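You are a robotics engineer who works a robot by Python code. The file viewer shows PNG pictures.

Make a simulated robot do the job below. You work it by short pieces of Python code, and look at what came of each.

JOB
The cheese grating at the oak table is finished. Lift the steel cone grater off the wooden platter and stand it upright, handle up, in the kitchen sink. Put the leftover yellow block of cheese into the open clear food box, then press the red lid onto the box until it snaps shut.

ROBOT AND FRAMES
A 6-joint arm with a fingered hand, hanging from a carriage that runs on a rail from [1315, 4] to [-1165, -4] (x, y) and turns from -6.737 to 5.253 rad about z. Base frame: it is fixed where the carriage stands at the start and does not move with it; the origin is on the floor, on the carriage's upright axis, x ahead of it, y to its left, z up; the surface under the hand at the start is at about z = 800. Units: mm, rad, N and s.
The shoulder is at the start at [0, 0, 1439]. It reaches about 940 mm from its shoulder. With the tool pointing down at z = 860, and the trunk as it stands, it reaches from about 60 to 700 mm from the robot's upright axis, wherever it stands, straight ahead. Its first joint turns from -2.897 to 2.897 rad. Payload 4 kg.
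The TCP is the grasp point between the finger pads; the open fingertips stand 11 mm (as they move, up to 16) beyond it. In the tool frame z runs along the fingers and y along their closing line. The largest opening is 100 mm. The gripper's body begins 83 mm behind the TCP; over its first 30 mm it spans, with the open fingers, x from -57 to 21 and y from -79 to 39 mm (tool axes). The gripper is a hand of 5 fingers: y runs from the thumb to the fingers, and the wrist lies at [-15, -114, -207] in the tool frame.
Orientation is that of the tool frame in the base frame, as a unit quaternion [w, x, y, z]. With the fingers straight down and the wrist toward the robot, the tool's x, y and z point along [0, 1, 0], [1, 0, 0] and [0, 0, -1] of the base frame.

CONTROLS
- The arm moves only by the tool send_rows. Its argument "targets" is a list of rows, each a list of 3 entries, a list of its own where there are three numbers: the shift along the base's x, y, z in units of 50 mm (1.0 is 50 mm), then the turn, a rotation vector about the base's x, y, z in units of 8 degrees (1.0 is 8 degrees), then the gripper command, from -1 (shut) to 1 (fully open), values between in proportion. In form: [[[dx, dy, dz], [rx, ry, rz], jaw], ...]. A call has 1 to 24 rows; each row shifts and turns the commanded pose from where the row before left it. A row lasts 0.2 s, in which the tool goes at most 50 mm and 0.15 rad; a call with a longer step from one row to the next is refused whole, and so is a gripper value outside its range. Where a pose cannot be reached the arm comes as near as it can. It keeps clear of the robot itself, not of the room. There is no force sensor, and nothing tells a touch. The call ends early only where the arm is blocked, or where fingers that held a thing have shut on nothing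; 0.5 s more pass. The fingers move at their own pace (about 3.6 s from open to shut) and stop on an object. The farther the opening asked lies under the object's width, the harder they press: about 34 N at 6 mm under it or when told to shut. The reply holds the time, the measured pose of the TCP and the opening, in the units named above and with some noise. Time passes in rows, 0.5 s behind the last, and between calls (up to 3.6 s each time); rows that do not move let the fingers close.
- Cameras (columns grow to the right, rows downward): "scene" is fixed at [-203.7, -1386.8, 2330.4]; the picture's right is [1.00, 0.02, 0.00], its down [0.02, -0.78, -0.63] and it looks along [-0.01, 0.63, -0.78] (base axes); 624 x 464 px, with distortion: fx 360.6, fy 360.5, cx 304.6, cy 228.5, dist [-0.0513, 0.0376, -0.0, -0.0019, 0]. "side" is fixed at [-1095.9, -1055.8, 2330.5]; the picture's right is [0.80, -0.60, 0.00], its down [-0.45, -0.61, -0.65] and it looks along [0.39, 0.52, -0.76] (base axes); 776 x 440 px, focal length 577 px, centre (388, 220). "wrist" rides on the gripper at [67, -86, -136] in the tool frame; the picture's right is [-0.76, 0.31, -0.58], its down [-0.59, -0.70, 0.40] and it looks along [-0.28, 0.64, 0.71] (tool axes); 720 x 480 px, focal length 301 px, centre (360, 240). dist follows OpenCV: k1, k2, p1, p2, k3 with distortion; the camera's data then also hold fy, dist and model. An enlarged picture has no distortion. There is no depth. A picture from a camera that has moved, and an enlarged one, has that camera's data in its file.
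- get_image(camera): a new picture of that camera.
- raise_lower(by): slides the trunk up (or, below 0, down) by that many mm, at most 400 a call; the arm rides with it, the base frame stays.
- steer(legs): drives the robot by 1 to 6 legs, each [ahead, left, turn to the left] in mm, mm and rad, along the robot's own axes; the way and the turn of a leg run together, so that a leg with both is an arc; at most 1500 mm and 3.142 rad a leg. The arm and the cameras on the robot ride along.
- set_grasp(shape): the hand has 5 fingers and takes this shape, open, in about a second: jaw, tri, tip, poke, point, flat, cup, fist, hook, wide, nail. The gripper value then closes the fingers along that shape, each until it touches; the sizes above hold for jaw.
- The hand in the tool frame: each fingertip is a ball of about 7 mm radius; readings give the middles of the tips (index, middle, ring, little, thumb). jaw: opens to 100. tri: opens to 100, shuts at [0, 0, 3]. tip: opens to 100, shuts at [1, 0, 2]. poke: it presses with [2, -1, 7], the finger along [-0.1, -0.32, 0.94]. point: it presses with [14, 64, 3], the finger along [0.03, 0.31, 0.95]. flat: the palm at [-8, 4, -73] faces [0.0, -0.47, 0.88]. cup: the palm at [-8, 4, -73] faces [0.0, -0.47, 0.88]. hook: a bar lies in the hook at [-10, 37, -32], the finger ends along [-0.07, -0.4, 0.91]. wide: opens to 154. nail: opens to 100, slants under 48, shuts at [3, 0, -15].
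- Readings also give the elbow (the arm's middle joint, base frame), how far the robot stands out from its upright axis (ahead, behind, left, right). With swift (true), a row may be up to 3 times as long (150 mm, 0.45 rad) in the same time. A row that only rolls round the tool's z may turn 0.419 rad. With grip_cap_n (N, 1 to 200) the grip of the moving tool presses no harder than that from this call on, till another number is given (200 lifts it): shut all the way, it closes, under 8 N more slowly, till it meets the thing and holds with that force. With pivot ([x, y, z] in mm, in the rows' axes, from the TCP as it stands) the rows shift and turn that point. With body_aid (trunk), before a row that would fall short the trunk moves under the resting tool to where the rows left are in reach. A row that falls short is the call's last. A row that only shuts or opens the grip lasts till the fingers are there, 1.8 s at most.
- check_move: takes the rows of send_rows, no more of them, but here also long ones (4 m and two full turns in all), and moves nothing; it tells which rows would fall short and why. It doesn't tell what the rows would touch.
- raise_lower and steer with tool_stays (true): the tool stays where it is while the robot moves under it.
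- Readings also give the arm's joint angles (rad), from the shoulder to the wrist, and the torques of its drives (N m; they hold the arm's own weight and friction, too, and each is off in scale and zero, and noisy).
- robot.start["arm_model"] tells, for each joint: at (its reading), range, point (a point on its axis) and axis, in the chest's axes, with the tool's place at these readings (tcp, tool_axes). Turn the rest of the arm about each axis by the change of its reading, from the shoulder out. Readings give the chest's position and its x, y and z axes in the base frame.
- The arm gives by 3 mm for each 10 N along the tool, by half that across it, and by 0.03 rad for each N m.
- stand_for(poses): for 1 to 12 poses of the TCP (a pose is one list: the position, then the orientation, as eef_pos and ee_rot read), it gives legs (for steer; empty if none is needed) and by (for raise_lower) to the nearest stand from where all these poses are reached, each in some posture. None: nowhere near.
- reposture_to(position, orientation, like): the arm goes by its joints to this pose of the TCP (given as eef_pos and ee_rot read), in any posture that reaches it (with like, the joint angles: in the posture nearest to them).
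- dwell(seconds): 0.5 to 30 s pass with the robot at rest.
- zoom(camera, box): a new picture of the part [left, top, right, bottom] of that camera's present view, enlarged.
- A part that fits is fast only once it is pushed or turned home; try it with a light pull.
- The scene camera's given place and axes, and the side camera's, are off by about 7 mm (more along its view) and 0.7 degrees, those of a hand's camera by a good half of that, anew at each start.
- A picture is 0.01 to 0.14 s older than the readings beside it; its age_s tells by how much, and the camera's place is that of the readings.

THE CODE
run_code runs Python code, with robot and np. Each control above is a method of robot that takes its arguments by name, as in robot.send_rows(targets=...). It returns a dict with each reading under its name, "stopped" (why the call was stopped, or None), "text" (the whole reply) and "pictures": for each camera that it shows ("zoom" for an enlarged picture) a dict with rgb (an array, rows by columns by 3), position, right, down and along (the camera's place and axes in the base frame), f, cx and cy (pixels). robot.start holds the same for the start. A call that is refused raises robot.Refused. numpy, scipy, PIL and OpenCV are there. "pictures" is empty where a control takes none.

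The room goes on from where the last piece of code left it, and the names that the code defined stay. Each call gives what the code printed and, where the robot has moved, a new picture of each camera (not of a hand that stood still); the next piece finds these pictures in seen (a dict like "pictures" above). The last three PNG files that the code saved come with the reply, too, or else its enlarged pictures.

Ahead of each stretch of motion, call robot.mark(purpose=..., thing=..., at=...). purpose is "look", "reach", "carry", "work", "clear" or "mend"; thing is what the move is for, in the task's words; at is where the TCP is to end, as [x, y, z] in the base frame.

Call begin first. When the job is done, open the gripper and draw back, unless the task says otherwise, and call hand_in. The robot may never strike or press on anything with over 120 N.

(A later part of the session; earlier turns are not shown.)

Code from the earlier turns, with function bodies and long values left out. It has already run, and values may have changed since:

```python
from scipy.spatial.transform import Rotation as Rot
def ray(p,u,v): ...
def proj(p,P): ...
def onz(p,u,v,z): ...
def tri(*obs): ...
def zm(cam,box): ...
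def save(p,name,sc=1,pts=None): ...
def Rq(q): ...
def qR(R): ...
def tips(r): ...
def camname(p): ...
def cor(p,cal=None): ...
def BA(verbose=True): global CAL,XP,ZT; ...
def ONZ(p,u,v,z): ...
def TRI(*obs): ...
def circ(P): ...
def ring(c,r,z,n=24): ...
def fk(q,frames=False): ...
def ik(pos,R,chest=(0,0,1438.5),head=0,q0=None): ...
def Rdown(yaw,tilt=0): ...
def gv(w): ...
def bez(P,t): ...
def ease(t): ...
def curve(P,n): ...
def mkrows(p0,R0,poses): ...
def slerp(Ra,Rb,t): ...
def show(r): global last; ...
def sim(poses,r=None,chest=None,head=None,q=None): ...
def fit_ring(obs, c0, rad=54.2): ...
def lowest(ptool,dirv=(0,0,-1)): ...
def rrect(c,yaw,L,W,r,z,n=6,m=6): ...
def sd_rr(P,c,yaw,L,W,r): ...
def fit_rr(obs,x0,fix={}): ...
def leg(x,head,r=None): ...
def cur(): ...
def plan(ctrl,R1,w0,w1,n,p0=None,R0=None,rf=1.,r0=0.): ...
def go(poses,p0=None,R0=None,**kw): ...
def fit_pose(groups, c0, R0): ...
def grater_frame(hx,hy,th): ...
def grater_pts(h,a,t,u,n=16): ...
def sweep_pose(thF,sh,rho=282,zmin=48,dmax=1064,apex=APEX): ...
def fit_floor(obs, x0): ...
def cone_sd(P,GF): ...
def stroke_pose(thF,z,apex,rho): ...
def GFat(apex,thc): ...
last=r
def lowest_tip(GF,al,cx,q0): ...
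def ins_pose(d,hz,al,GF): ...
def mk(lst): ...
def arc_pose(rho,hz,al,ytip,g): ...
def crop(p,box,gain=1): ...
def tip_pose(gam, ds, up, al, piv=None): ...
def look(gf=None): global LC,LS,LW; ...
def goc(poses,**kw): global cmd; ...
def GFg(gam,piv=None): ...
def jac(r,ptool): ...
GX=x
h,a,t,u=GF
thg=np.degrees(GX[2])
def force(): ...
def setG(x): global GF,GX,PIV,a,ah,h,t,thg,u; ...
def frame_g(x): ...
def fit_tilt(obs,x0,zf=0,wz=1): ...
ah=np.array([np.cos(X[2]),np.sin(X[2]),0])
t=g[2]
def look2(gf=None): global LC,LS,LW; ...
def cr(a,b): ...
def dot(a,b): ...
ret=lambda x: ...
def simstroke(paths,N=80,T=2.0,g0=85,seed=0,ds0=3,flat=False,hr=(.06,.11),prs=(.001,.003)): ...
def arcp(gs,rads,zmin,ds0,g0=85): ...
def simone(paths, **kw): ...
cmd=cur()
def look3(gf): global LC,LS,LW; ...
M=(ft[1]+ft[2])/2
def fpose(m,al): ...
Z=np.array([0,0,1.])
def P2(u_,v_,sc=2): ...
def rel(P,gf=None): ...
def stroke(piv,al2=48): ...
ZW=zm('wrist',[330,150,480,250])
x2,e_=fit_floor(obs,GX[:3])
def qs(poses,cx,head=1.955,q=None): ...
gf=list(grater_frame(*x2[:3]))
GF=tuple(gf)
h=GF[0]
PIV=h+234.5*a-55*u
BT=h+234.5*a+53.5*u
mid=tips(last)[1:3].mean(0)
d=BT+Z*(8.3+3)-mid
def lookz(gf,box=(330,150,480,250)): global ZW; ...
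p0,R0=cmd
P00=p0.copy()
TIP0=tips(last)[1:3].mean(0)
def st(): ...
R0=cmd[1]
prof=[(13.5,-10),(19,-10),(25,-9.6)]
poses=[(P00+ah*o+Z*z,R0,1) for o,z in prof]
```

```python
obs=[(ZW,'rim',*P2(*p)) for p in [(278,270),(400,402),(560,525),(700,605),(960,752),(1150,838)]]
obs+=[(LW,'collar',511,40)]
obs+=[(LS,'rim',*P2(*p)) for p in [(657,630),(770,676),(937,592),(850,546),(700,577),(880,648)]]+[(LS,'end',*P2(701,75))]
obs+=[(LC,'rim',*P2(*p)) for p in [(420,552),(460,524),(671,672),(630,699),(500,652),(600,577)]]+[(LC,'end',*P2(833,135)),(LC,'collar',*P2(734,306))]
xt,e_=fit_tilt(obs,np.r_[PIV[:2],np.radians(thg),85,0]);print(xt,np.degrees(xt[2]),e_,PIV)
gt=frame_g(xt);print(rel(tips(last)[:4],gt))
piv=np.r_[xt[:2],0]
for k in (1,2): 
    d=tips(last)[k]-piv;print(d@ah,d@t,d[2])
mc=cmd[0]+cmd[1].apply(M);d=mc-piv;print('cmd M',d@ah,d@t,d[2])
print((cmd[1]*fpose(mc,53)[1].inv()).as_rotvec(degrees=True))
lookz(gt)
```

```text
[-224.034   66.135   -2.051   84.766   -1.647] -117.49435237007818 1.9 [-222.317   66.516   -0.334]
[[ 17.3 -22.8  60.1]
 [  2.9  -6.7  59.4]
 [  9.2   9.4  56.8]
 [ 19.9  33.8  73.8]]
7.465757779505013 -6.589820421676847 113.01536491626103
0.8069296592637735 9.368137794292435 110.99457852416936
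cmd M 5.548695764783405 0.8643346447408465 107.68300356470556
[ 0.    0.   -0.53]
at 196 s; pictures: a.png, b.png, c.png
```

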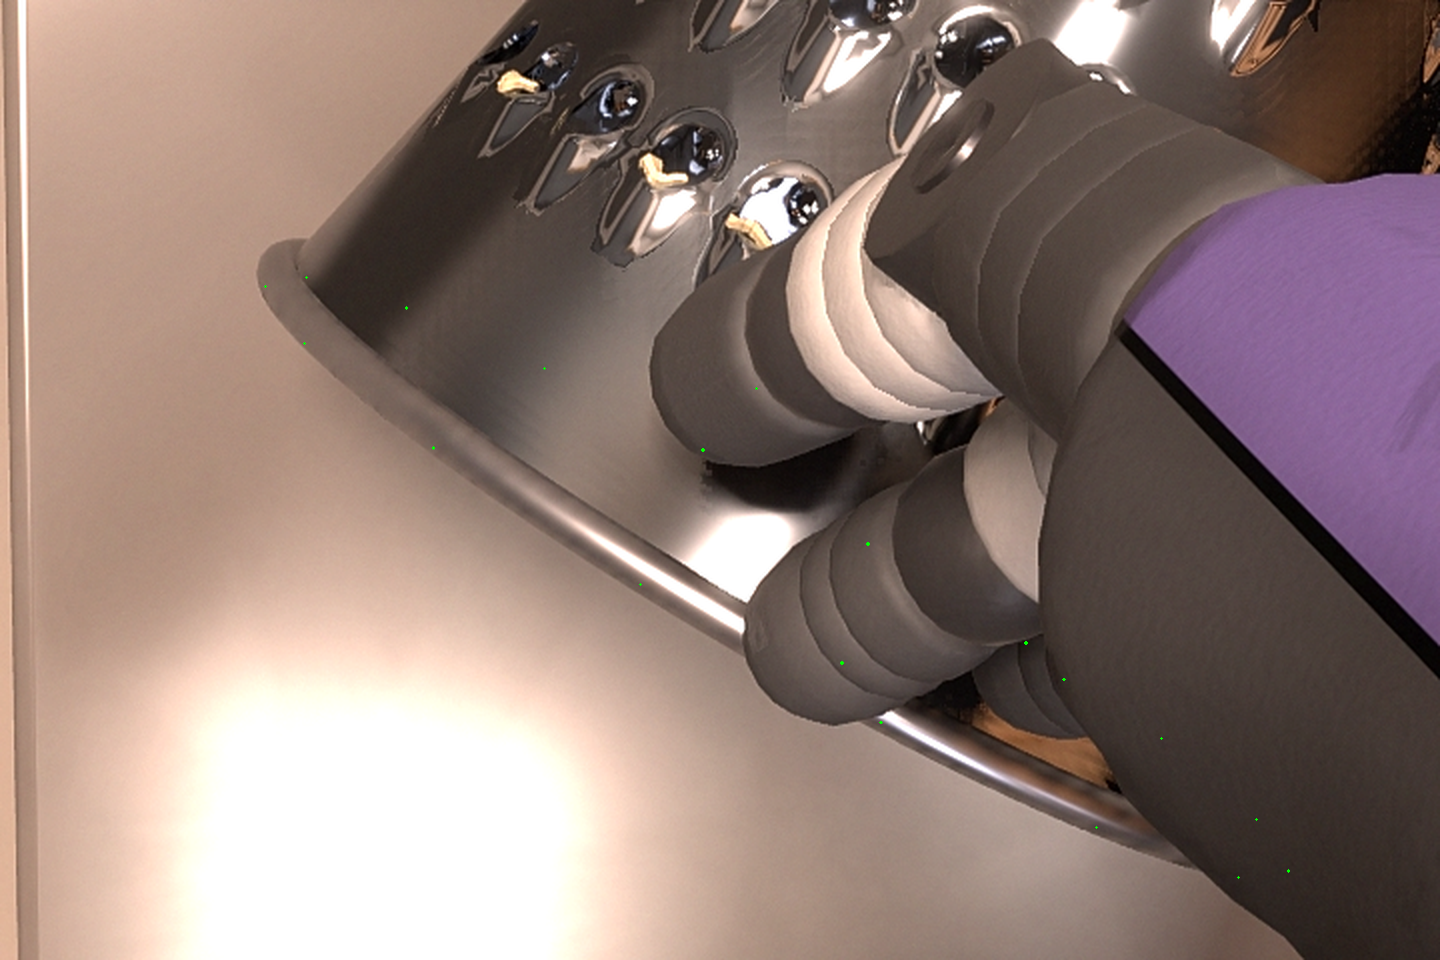

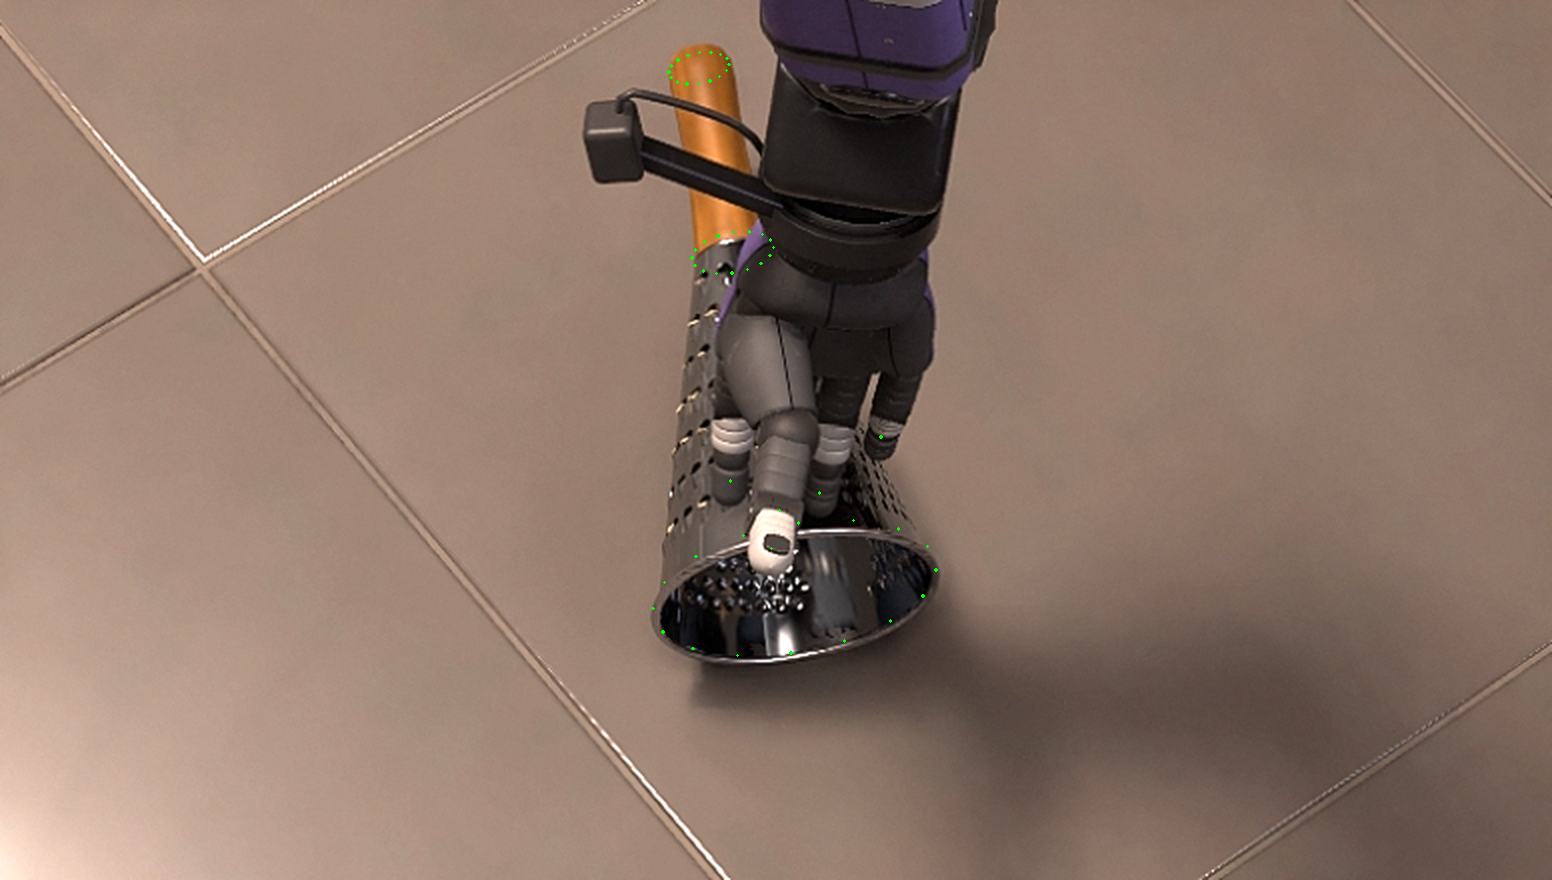

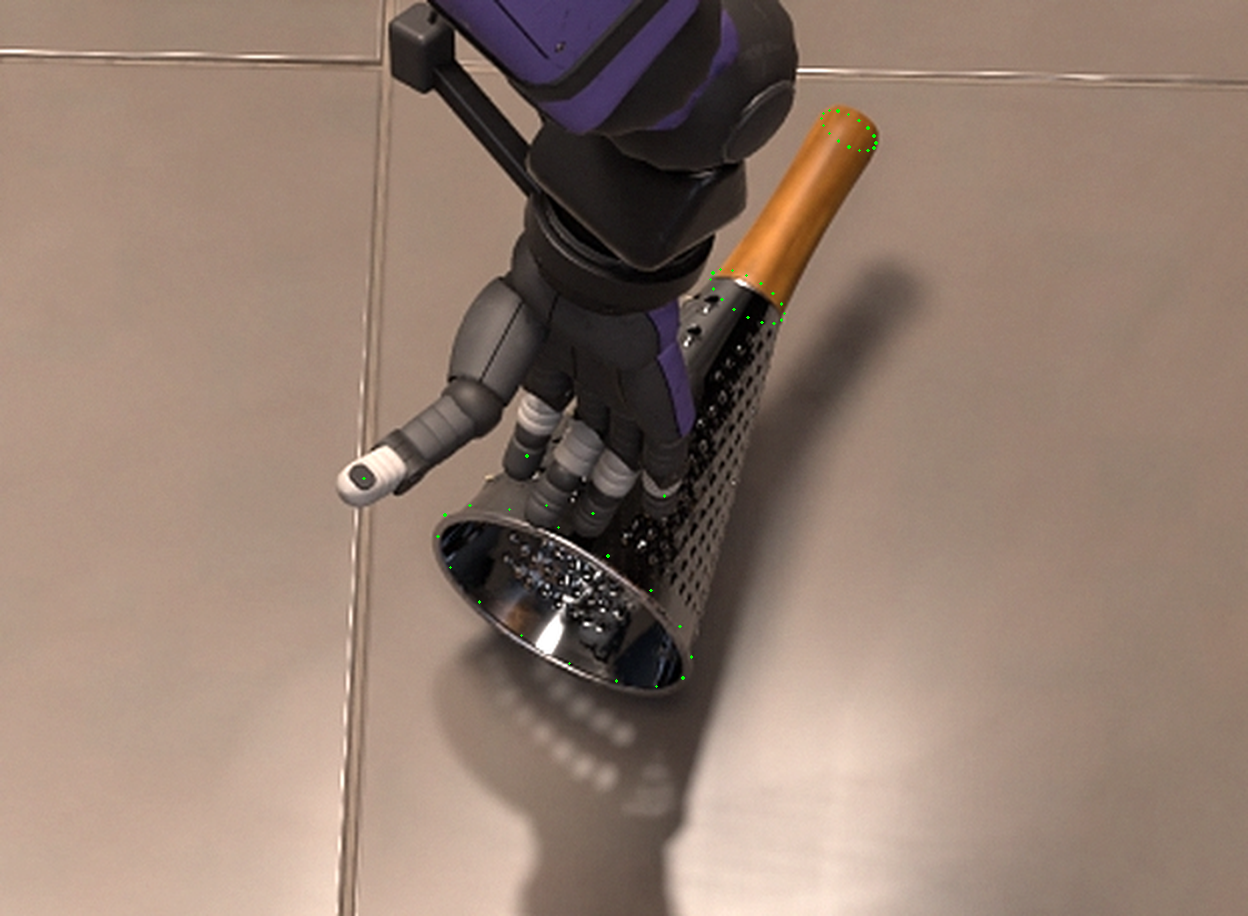

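```python
import time
def ret(p,zmin): return p+[(p[-1][0]+45,zmin+6,5),(p[-1][0]+90,zmin+28,12),(p[-1][0]+110,zmin+55,16)]
zm_=-33
cands=[ret([(22,-3,0),(x_,zm_,-1)],zm_) for x_ in (72,78,84,90)]+[ret([(x_,z_,0),(x2_,zm_,-1)],zm_) for x_,z_,x2_ in ((12,-1,78),(12,0,84),(32,-6,82),(40,-9,82),(22,-1,82))]+[ret([(x_,zm_,-1)],zm_) for x_ in (80,90)]
t0=time.time()
dn,fm,gm=simstroke(cands,N=40,T=1.6,g0=85,ds0=6,prs=(.002,.0045))
for c_,d_,f_ in zip(cands,dn,fm): print(c_[:-3],d_.mean().round(2),d_[:20].mean(),d_[20:].mean(),np.median(f_).round(),f_.max().round())
print(time.time()-t0)
```

```text
[(22, -3, 0), (72, -33, -1)] 0.62 0.8 0.45 28.0 34.0
[(22, -3, 0), (78, -33, -1)] 0.7 0.9 0.5 25.0 34.0
[(22, -3, 0), (84, -33, -1)] 0.68 0.9 0.45 22.0 33.0
[(22, -3, 0), (90, -33, -1)] 0.62 0.9 0.35 20.0 33.0
[(12, -1, 0), (78, -33, -1)] 0.75 0.75 0.75 30.0 38.0
[(12, 0, 0), (84, -33, -1)] 0.8 0.9 0.7 25.0 34.0
[(32, -6, 0), (82, -33, -1)] 0.32 0.6 0.05 19.0 33.0
[(40, -9, 0), (82, -33, -1)] 0.18 0.3 0.05 19.0 33.0
[(22, -1, 0), (82, -33, -1)] 0.65 0.9 0.4 19.0 33.0
[(80, -33, -1)] 0.12 0.1 0.15 33.0 43.0
[(90, -33, -1)] 0.6 0.55 0.65 32.0 37.0
3.694624662399292
at 196 s; pictures: none, as the robot has not moved
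```

```python
import itertools
cands=[ret([(x_,z_,0),(x2_,zz,-1)],zz) for x_,z_,x2_,zz in itertools.product((6,11,16),(-1.5,0.5),(78,83,88),(-33,-30))]
dn,fm,gm=simstroke(cands,N=80,T=1.5,g0=85,ds0=6,prs=(.002,.0045),seed=3)
for c_,d_,f_ in zip(cands,dn,fm): print(c_[:-3],d_.mean().round(2),d_[:40].mean(),d_[40:].mean(),np.median(f_).round(),f_.max().round())
def flick(path):
    out=[]
    for o,z,da in path:
        R=Rot.from_rotvec(np.radians(-da)*np.cross(Z,ah))*cmd[1]
        out.append((mc+ah*o+Z*z-R.apply(M),R,1))
    return out
ps=flick(ret([(12,0,0),(83,-33,-1)],-33))
print((ps[-1][1]*fpose(mc,53+16)[1].inv()).as_rotvec(degrees=True))
sim(ps)
print(robot.check_move(targets=mkrows(*cmd,ps))['text'])
```

```text
[(6, -1.5, 0), (78, -33, -1)] 0.19 0.2 0.175 33.0 38.0
[(6, -1.5, 0), (78, -30, -1)] 0.44 0.5 0.375 32.0 35.0
[(6, -1.5, 0), (83, -33, -1)] 0.35 0.35 0.35 32.0 35.0
[(6, -1.5, 0), (83, -30, -1)] 0.51 0.55 0.475 31.0 35.0
[(6, -1.5, 0), (88, -33, -1)] 0.52 0.55 0.5 31.0 35.0
[(6, -1.5, 0), (88, -30, -1)] 0.65 0.675 0.625 29.0 35.0
[(6, 0.5, 0), (78, -33, -1)] 0.41 0.425 0.4 32.0 35.0
[(6, 0.5, 0), (78, -30, -1)] 0.62 0.65 0.6 29.0 35.0
[(6, 0.5, 0), (83, -33, -1)] 0.55 0.6 0.5 30.0 35.0
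[(6, 0.5, 0), (83, -30, -1)] 0.81 0.85 0.775 27.0 35.0
[(6, 0.5, 0), (88, -33, -1)] 0.7 0.725 0.675 28.0 35.0
[(6, 0.5, 0), (88, -30, -1)] 0.91 0.95 0.875 25.0 34.0
[(11, -1.5, 0), (78, -33, -1)] 0.46 0.525 0.4 31.0 35.0
[(11, -1.5, 0), (78, -30, -1)] 0.62 0.65 0.6 29.0 35.0
[(11, -1.5, 0), (83, -33, -1)] 0.55 0.625 0.475 30.0 36.0
[(11, -1.5, 0), (83, -30, -1)] 0.78 0.85 0.7 27.0 35.0
[(11, -1.5, 0), (88, -33, -1)] 0.69 0.725 0.65 28.0 35.0
[(11, -1.5, 0), (88, -30, -1)] 0.86 0.95 0.775 25.0 34.0
[(11, 0.5, 0), (78, -33, -1)] 0.6 0.65 0.55 29.0 35.0
[(11, 0.5, 0), (78, -30, -1)] 0.84 0.925 0.75 25.0 35.0
[(11, 0.5, 0), (83, -33, -1)] 0.8 0.85 0.75 27.0 35.0
[(11, 0.5, 0), (83, -30, -1)] 0.85 0.95 0.75 23.0 33.0
[(11, 0.5, 0), (88, -33, -1)] 0.91 0.95 0.875 24.0 34.0
[(11, 0.5, 0), (88, -30, -1)] 0.84 0.975 0.7 21.0 31.0
[(16, -1.5, 0), (78, -33, -1)] 0.65 0.675 0.625 29.0 35.0
[(16, -1.5, 0), (78, -30, -1)] 0.82 0.95 0.7 25.0 35.0
[(16, -1.5, 0), (83, -33, -1)] 0.81 0.875 0.75 26.0 35.0
[(16, -1.5, 0), (83, -30, -1)] 0.76 0.925 0.6 23.0 33.0
[(16, -1.5, 0), (88, -33, -1)] 0.88 0.95 0.8 24.0 34.0
[(16, -1.5, 0), (88, -30, -1)] 0.66 0.925 0.4 21.0 31.0
[(16, 0.5, 0), (78, -33, -1)] 0.85 0.9 0.8 25.0 35.0
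[(16, 0.5, 0), (78, -30, -1)] 0.71 0.9 0.525 21.0 32.0
[(16, 0.5, 0), (83, -33, -1)] 0.86 0.925 0.8 22.0 33.0
[(16, 0.5, 0), (83, -30, -1)] 0.61 0.825 0.4 18.0 30.0
[(16, 0.5, 0), (88, -33, -1)] 0.86 0.95 0.775 20.0 31.0
[(16, 0.5, 0), (88, -30, -1)] 0.61 0.875 0.35 17.0 27.0
[-0.068 -0.129 -0.509]
[-283.    9.  167.] [ 1.24 -0.24  0.    0.8  -0.08 -0.85 -0.12] 0.0 [-292.  -35.  678.] [-190.   61.  379.]
[-317.  -54.  133.] [ 1.82 -0.13  0.    0.35  0.12 -0.49 -0.79] 0.0 [-262.   -2.  674.] [-226.   -6.  346.]
[-335.  -88.  145.] [ 1.96 -0.14  0.    0.35  0.26 -0.51 -0.98] 0.0 [-266.   -0.  674.] [-234.  -21.  348.]
[-352. -121.  173.] [ 1.95 -0.25  0.    0.58  0.42 -0.66 -1.07] 0.0 [-308.   -1.  678.] [-240.  -32.  362.]
[-359. -134.  203.] [ 1.74 -0.37  0.    0.81  0.47 -0.88 -0.94] 0.0 [-349.  -21.  687.] [-241.  -34.  382.]
every row is in reach
fingertips at the last pose, as now bent (base frame): [[-333.0, -92.0, 133.0], [-325.0, -112.0, 135.0], [-308.0, -113.0, 131.0], [-281.0, -114.0, 145.0], [-367.0, -149.0, 288.0]]
at 196 s; pictures: scene, wrist, side
```

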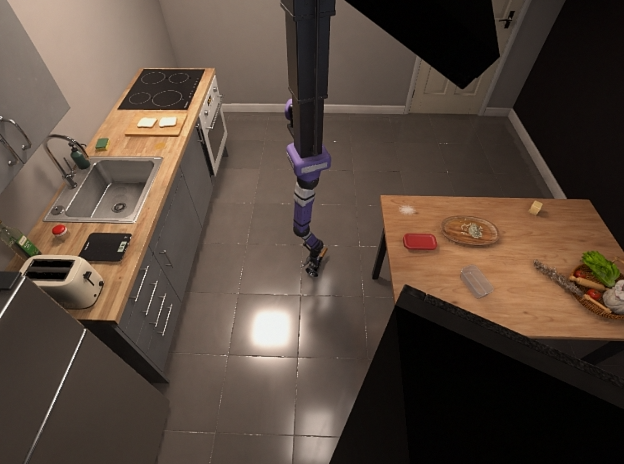

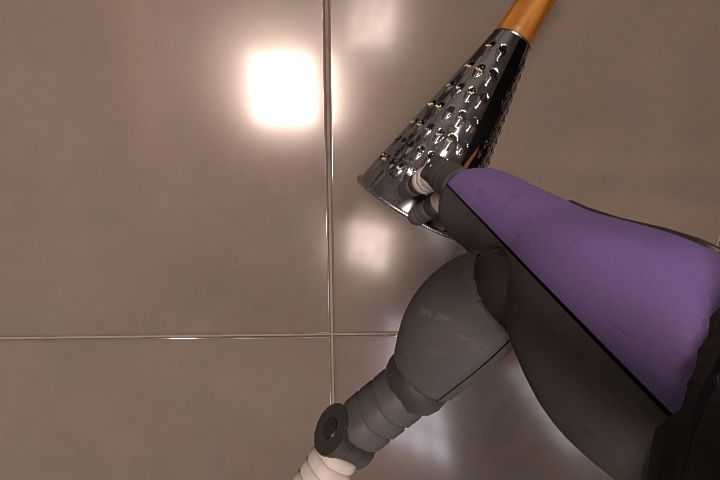

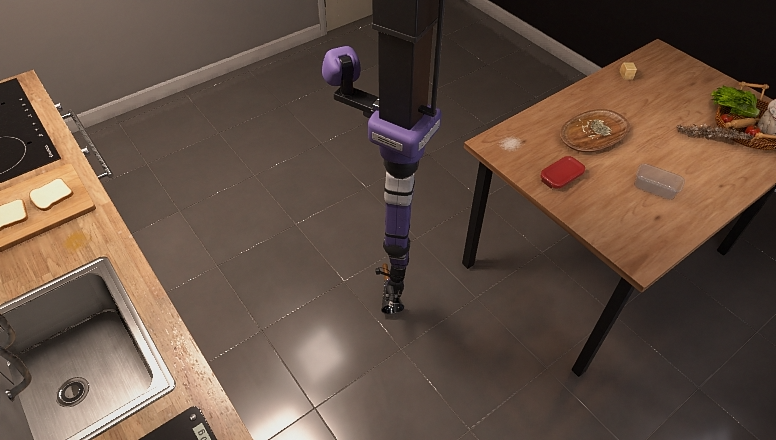

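```python
path=[(13,0.2,0),(86,-32.8,-.3),(131,-27,6),(176,-5,13),(203,25,17),(212,45,19)]
ps=flick(path);sim(ps)
ck=robot.check_move(targets=mkrows(*cmd,ps))['text'];print(ck)
if ck.startswith('every row'):
    robot.mark(purpose='mend',thing='steel cone grater',at=ps[-1][0].tolist())
    r=goc(ps,swift=True)
    LS=zm('side',[340,245,460,335]);LC=zm('scene',[270,230,360,297])
    save(crop(LS,(0,0,776,440),1.6),'b.png',2);save(crop(LC,(0,0,624,458),1.6),'c.png',2)
```

```text
[-283.    9.  167.] [ 1.25 -0.25  0.    0.8  -0.08 -0.85 -0.12] 0.0 [-293.  -36.  678.] [-191.   60.  379.]
[-318.  -56.  134.] [ 1.8  -0.13  0.    0.34  0.12 -0.5  -0.77] 0.0 [-260.   -2.  674.] [-226.   -6.  346.]
[-336.  -90.  146.] [ 1.9  -0.12  0.    0.31  0.26 -0.51 -0.91] 0.0 [-259.   -1.  674.] [-233.  -20.  347.]
[-353. -122.  174.] [ 1.88 -0.24  0.    0.56  0.41 -0.68 -1.  ] 0.0 [-305.   -4.  678.] [-239.  -31.  360.]
[-363. -142.  207.] [ 1.82 -0.37  0.    0.8   0.53 -0.85 -1.05] 0.0 [-348.  -14.  687.] [-243.  -39.  384.]
[-366. -147.  228.] [ 1.65 -0.44  0.    0.95  0.53 -1.   -0.93] 0.0 [-371.  -38.  695.] [-243.  -39.  400.]
every row is in reach
fingertips at the last pose, as now bent (base frame): [[-342.0, -109.0, 156.0], [-334.0, -128.0, 158.0], [-317.0, -130.0, 154.0], [-290.0, -130.0, 168.0], [-372.0, -159.0, 314.0]]
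{'stopped': None, 'time_s': 199.4, 'eef_pos': [-364.3, -144.7, 230.4], 'ee_rot': [-0.222, 0.279, 0.759, -0.544], 'grip_width': 153.6, 'fingertips': [[6.1, 83.6, -20.0], [-11.1, 83.6, -16.0], [-27.3, 85.4, -20.1], [-47.1, 76.3, -42.6], [0.5, -84.8, -14.2]], 'joint angles': [1.618, -0.449, 0.0, 0.965, 0.508, -1.021, -0.885], 'joint torques': [-2.41, -6.87, -0.49, 0.63, 0.51, -0.65, 0.0], 'elbow': [-373.0, -41.8, 697.2], 'robot x, y, heading': [-249.1, -1.2, 1.955], 'chest position': [-251.0, -0.8, 1046.8]}
at 199 s; pictures: scene, wrist, side, b.png, c.png
```

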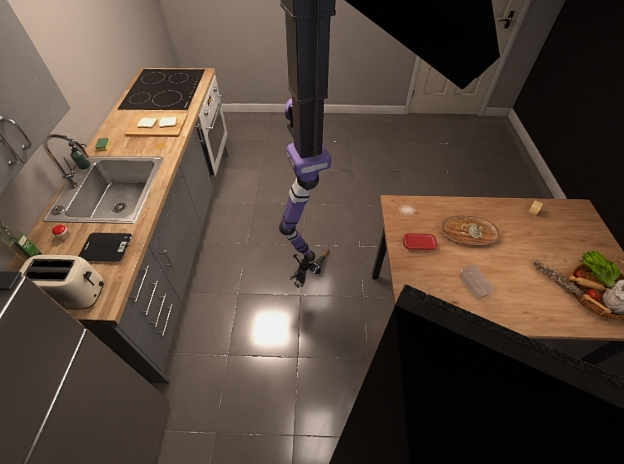

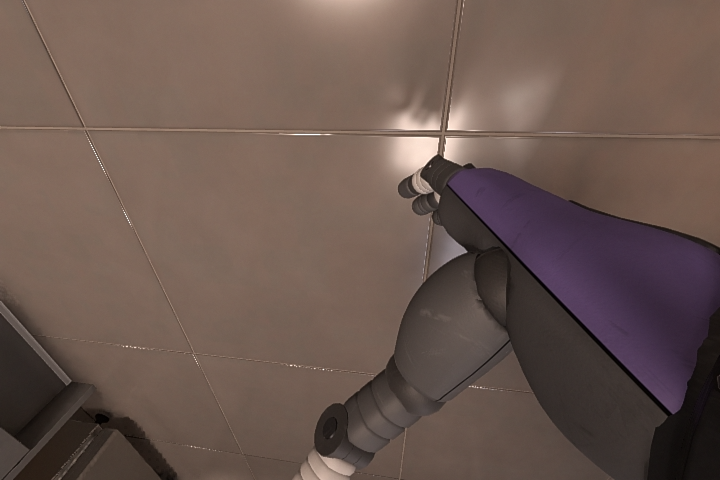

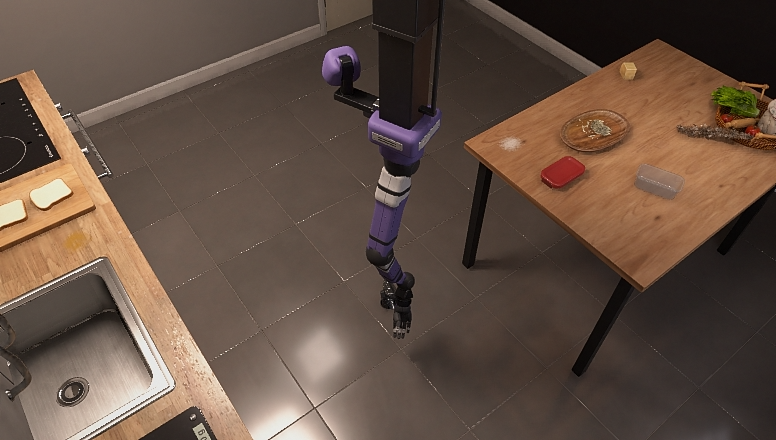

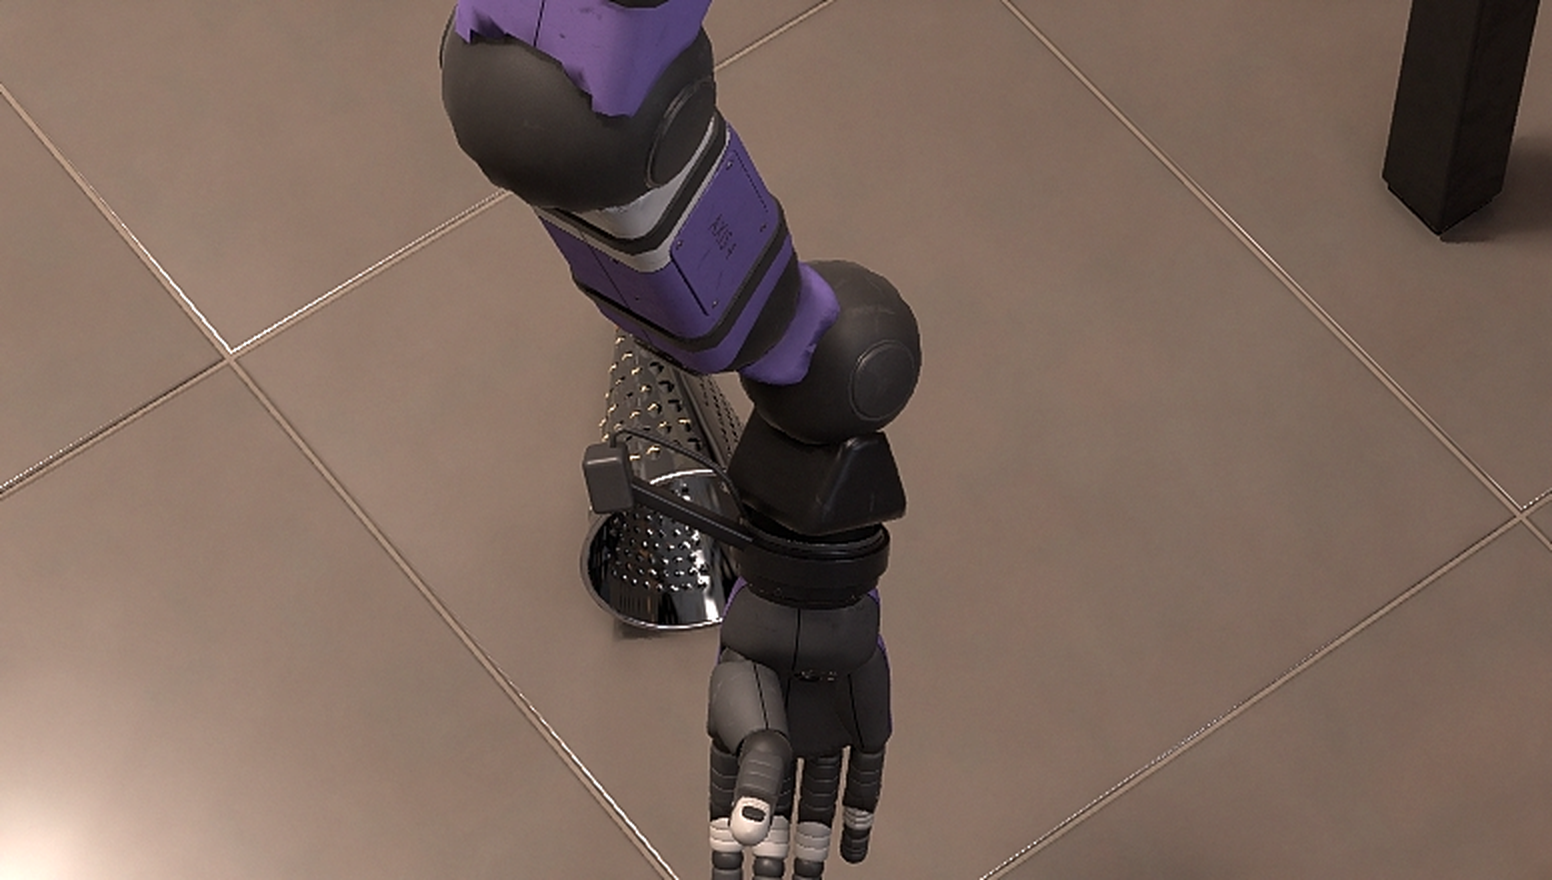

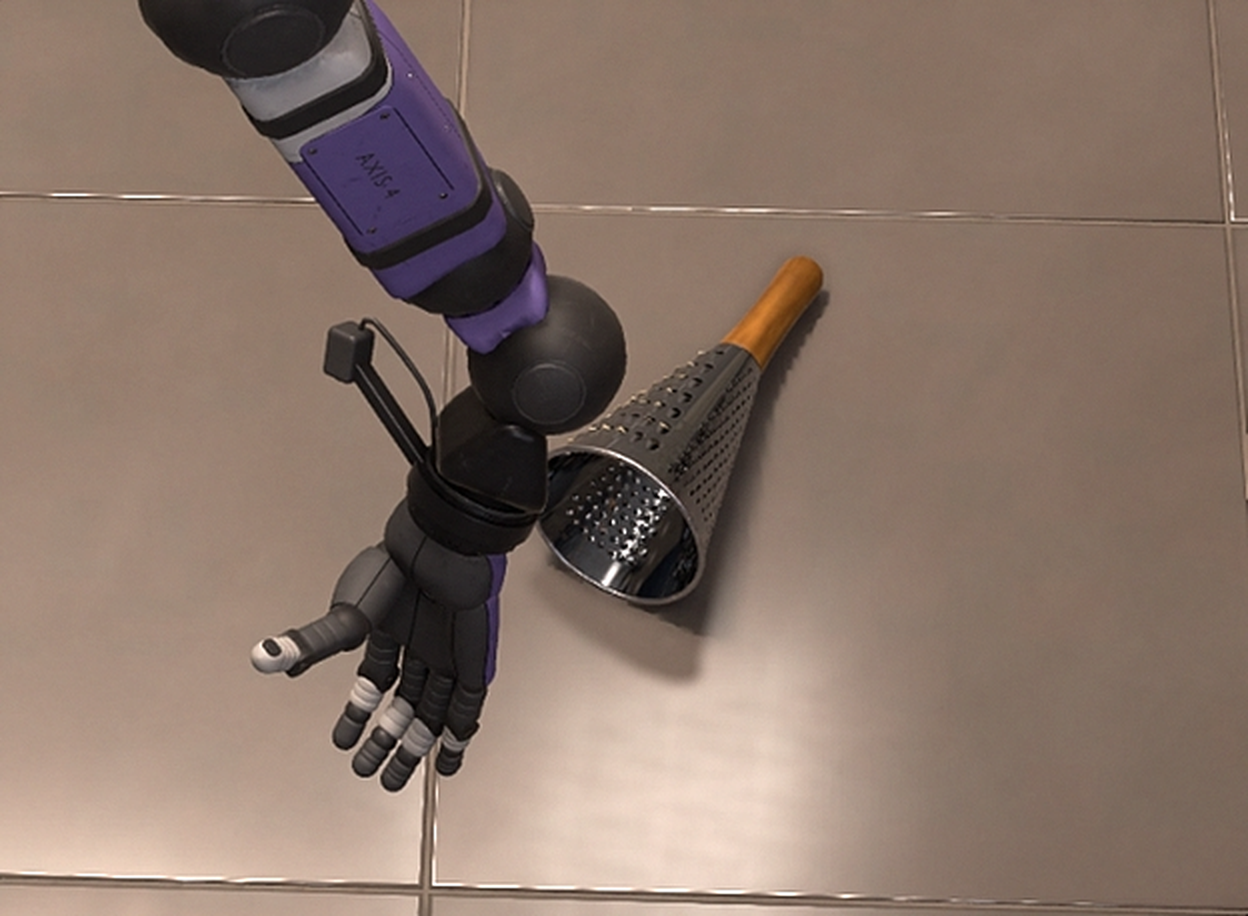

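```python
print(last['text'])
obs=[(LS,'rim',*P2(*p)) for p in [(583,565),(670,628),(610,610),(690,472),(720,621)]]
obs+=[(LC,'rim',*P2(*p)) for p in [(595,447),(705,550),(655,603),(560,565),(665,490),(600,592)]]+[(LC,'end',*P2(803,274)),(LC,'collar',*P2(741,358))]
x3,e_=fit_floor(obs,GX[:3]);print(x3,e_,np.degrees(x3[2]),GX)
def setG2(x):
    global GF,h,PIV,BT
    setG(x);gf=list(grater_frame(*x[:3]));gf[0]=gf[0]+[0,0,x[3]];GF=tuple(gf);h=GF[0];PIV=h+234.5*a-55*u;BT=h+234.5*a+53.5*u
PIVo=PIV.copy();setG2(x3);print(PIV,(PIV-PIVo)@ah,(PIV-PIVo)@t,BT)
mc=cmd[0]+cmd[1].apply(M);tg=BT+Z*22
ps=[fpose(mc+(tg-mc)*k,72-19*k) for k in (.2,.4,.6,.8,1)]
sim(ps)
print({k:v for k,v in robot.start.items() if k not in ('pictures','arm_model','text')})
```

```text
time_s: 199.4
eef_pos: [-364.3, -144.7, 230.4]
ee_rot: [-0.222, 0.279, 0.759, -0.544]
grip_width: 153.6
shape: wide
fingertips: [[6.1, 83.6, -20.0], [-11.1, 83.6, -16.0], [-27.3, 85.4, -20.1], [-47.1, 76.3, -42.6], [0.5, -84.8, -14.2]]
joint angles: [1.618, -0.449, 0.0, 0.965, 0.508, -1.021, -0.885]
joint torques: [-2.41, -6.87, -0.49, 0.63, 0.51, -0.65, 0.0]
elbow: [-373.0, -41.8, 697.2]
joints allow a turn about the tool's z of: [0.0, 0.0]
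trunk travel left (down, up): [0.0, 600.0]
robot x, y, heading: [-249.1, -1.2, 1.955]
stands out: [316.0, 111.0, 197.0, 107.0]
chest position: [-251.0, -0.8, 1046.8]
chest axes: [[-0.3736, 0.9276, 0.0001], [-0.9276, -0.3736, -0.0001], [-0.0001, -0.0001, 1.0]]
[-100.397  296.57    -2.054    0.591] 1.2 -117.71163963973932 [-109.449  278.924   -2.059    1.276]
[-212.25    83.627   -1.019] -19.829121006160744 0.9547354868814388 [-203.317  100.634  105.767]
[-343. -107.  221.] [ 1.38 -0.45  0.    1.02  0.24 -1.1  -0.49] 0.0 [-358.  -70.  696.] [-227.   -8.  402.]
[-321.  -66.  213.] [ 1.29 -0.41  0.    1.03  0.08 -1.1  -0.28] 0.0 [-340.  -71.  691.] [-211.   22.  403.]
[-299.  -24.  204.] [ 1.23 -0.35  0.    1.01 -0.03 -1.08 -0.14] 0.0 [-320.  -62.  685.] [-195.   52.  403.]
[-276.   17.  196.] [ 1.18 -0.28  0.    0.96 -0.1  -1.04 -0.03] 0.0 [-298.  -48.  680.] [-178.   82.  401.]
[-254.   59.  187.] [ 1.13 -0.2   0.    0.88 -0.15 -0.98  0.04] 0.0 [-275.  -27.  675.] [-162.  112.  399.]
{'stopped': None, 'time_s': 0.0, 'eef_pos': [465.9, -91.7, 1154.7], 'ee_rot': [0.0, 0.707, 0.708, 0.0], 'grip_width': 99.8, 'shape': 'jaw', 'fingertips': [[6.3, 55.5, 0.6], [-11.0, 56.6, 4.2], [-27.5, 56.6, 0.5], [-42.6, 53.1, -21.3], [-0.4, -57.8, 2.9]], 'joint angles': [0.223, 0.361, 0.0, 2.232, 0.34, -1.983, -0.494], 'joint torques': [-2.22, 12.46, -0.04, 3.9, -0.24, 0.64, 0.04], 'elbow': [160.3, -35.9, 1104.9], 'trunk travel left (down, up)': [-392.0, 208.0], 'robot x, y, heading': [-0.1, -0.2, 0.002], 'stands out': [537.0, 94.0, 94.0, 159.0], 'chest position': [-0.5, 0.1, 1438.0], 'chest axes': [[1.0, 0.0, 0.0], [0.0, 1.0, 0.0], [0.0, 0.0, 1.0]]}
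at 199 s; pictures: none, as the robot has not moved
```

```python
tg=BT+Z*24
ps=[fpose(mc+(tg-mc)*.55+Z*62,61),fpose(tg,53)]
sim(ps)
robot.mark(purpose='mend',thing='steel cone grater',at=ps[-1][0].tolist())
for p_ in ps:
    t0=last['time_s'];q0=np.array(last['joint angles'])
    r=goc([p_],swift=True);print('dt',last['time_s']-t0,'dq',(np.array(last['joint angles'])-q0).round(2))
print(rel(tips(last)[:3]));print(tips(last)[:3])
lookz(GF)
```

```text
[-305.  -35.  269.] [ 1.25 -0.54  0.    1.4   0.   -1.3  -0.18] 0.0 [-371. -103.  709.] [-200.   43.  467.]
[-254.   59.  189.] [ 1.13 -0.2   0.    0.9  -0.15 -0.99  0.04] 0.0 [-277.  -29.  676.] [-162.  112.  401.]
{'stopped': None, 'time_s': 200.6, 'eef_pos': [-309.6, -32.3, 273.2], 'ee_rot': [-0.205, 0.277, 0.814, -0.468], 'grip_width': 153.6, 'fingertips': [[6.1, 83.6, -20.0], [-11.1, 83.6, -16.0], [-27.3, 85.4, -20.1], [-47.1, 76.3, -42.6], [0.5, -84.8, -14.2]], 'joint angles': [1.222, -0.548, 0.0, 1.421, -0.045, -1.304, -0.113], 'joint torques': [-2.1, -6.82, 0.02, 3.14, -0.12, -0.56, -0.06], 'elbow': [-370.4, -106.4, 711.8], 'robot x, y, heading': [-249.2, -1.2, 1.955], 'chest position': [-251.4, -1.1, 1047.3]}
dt 1.1999999999999886 dq [-0.4  -0.1   0.    0.46 -0.55 -0.28  0.77]
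{'stopped': None, 'time_s': 201.5, 'eef_pos': [-255.5, 62.3, 192.2], 'ee_rot': [-0.197, 0.275, 0.846, -0.411], 'grip_width': 153.6, 'fingertips': [[6.1, 83.6, -20.0], [-11.1, 83.6, -16.0], [-27.3, 85.4, -20.1], [-47.1, 76.3, -42.6], [0.5, -84.8, -14.2]], 'joint angles': [1.119, -0.204, 0.0, 0.915, -0.164, -1.007, 0.056], 'joint torques': [-1.67, -0.41, -0.45, 2.57, -0.3, -0.26, -0.08], 'elbow': [-277.4, -29.9, 675.7], 'robot x, y, heading': [-249.2, -1.2, 1.955], 'chest position': [-251.3, -1.0, 1047.4]}
dt 0.9000000000000057 dq [-0.1   0.34  0.   -0.51 -0.12  0.3   0.17]
[[  2.5 -27.2  86. ]
 [ -3.2 -11.4  80.7]
 [ -2.    5.4  80.1]]
[[-223.62   120.556  137.281]
 [-212.6    107.407  133.098]
 [-197.268  100.564  132.305]]
at 201 s; pictures: scene, wrist, side, a.png, b.png, c.png
```

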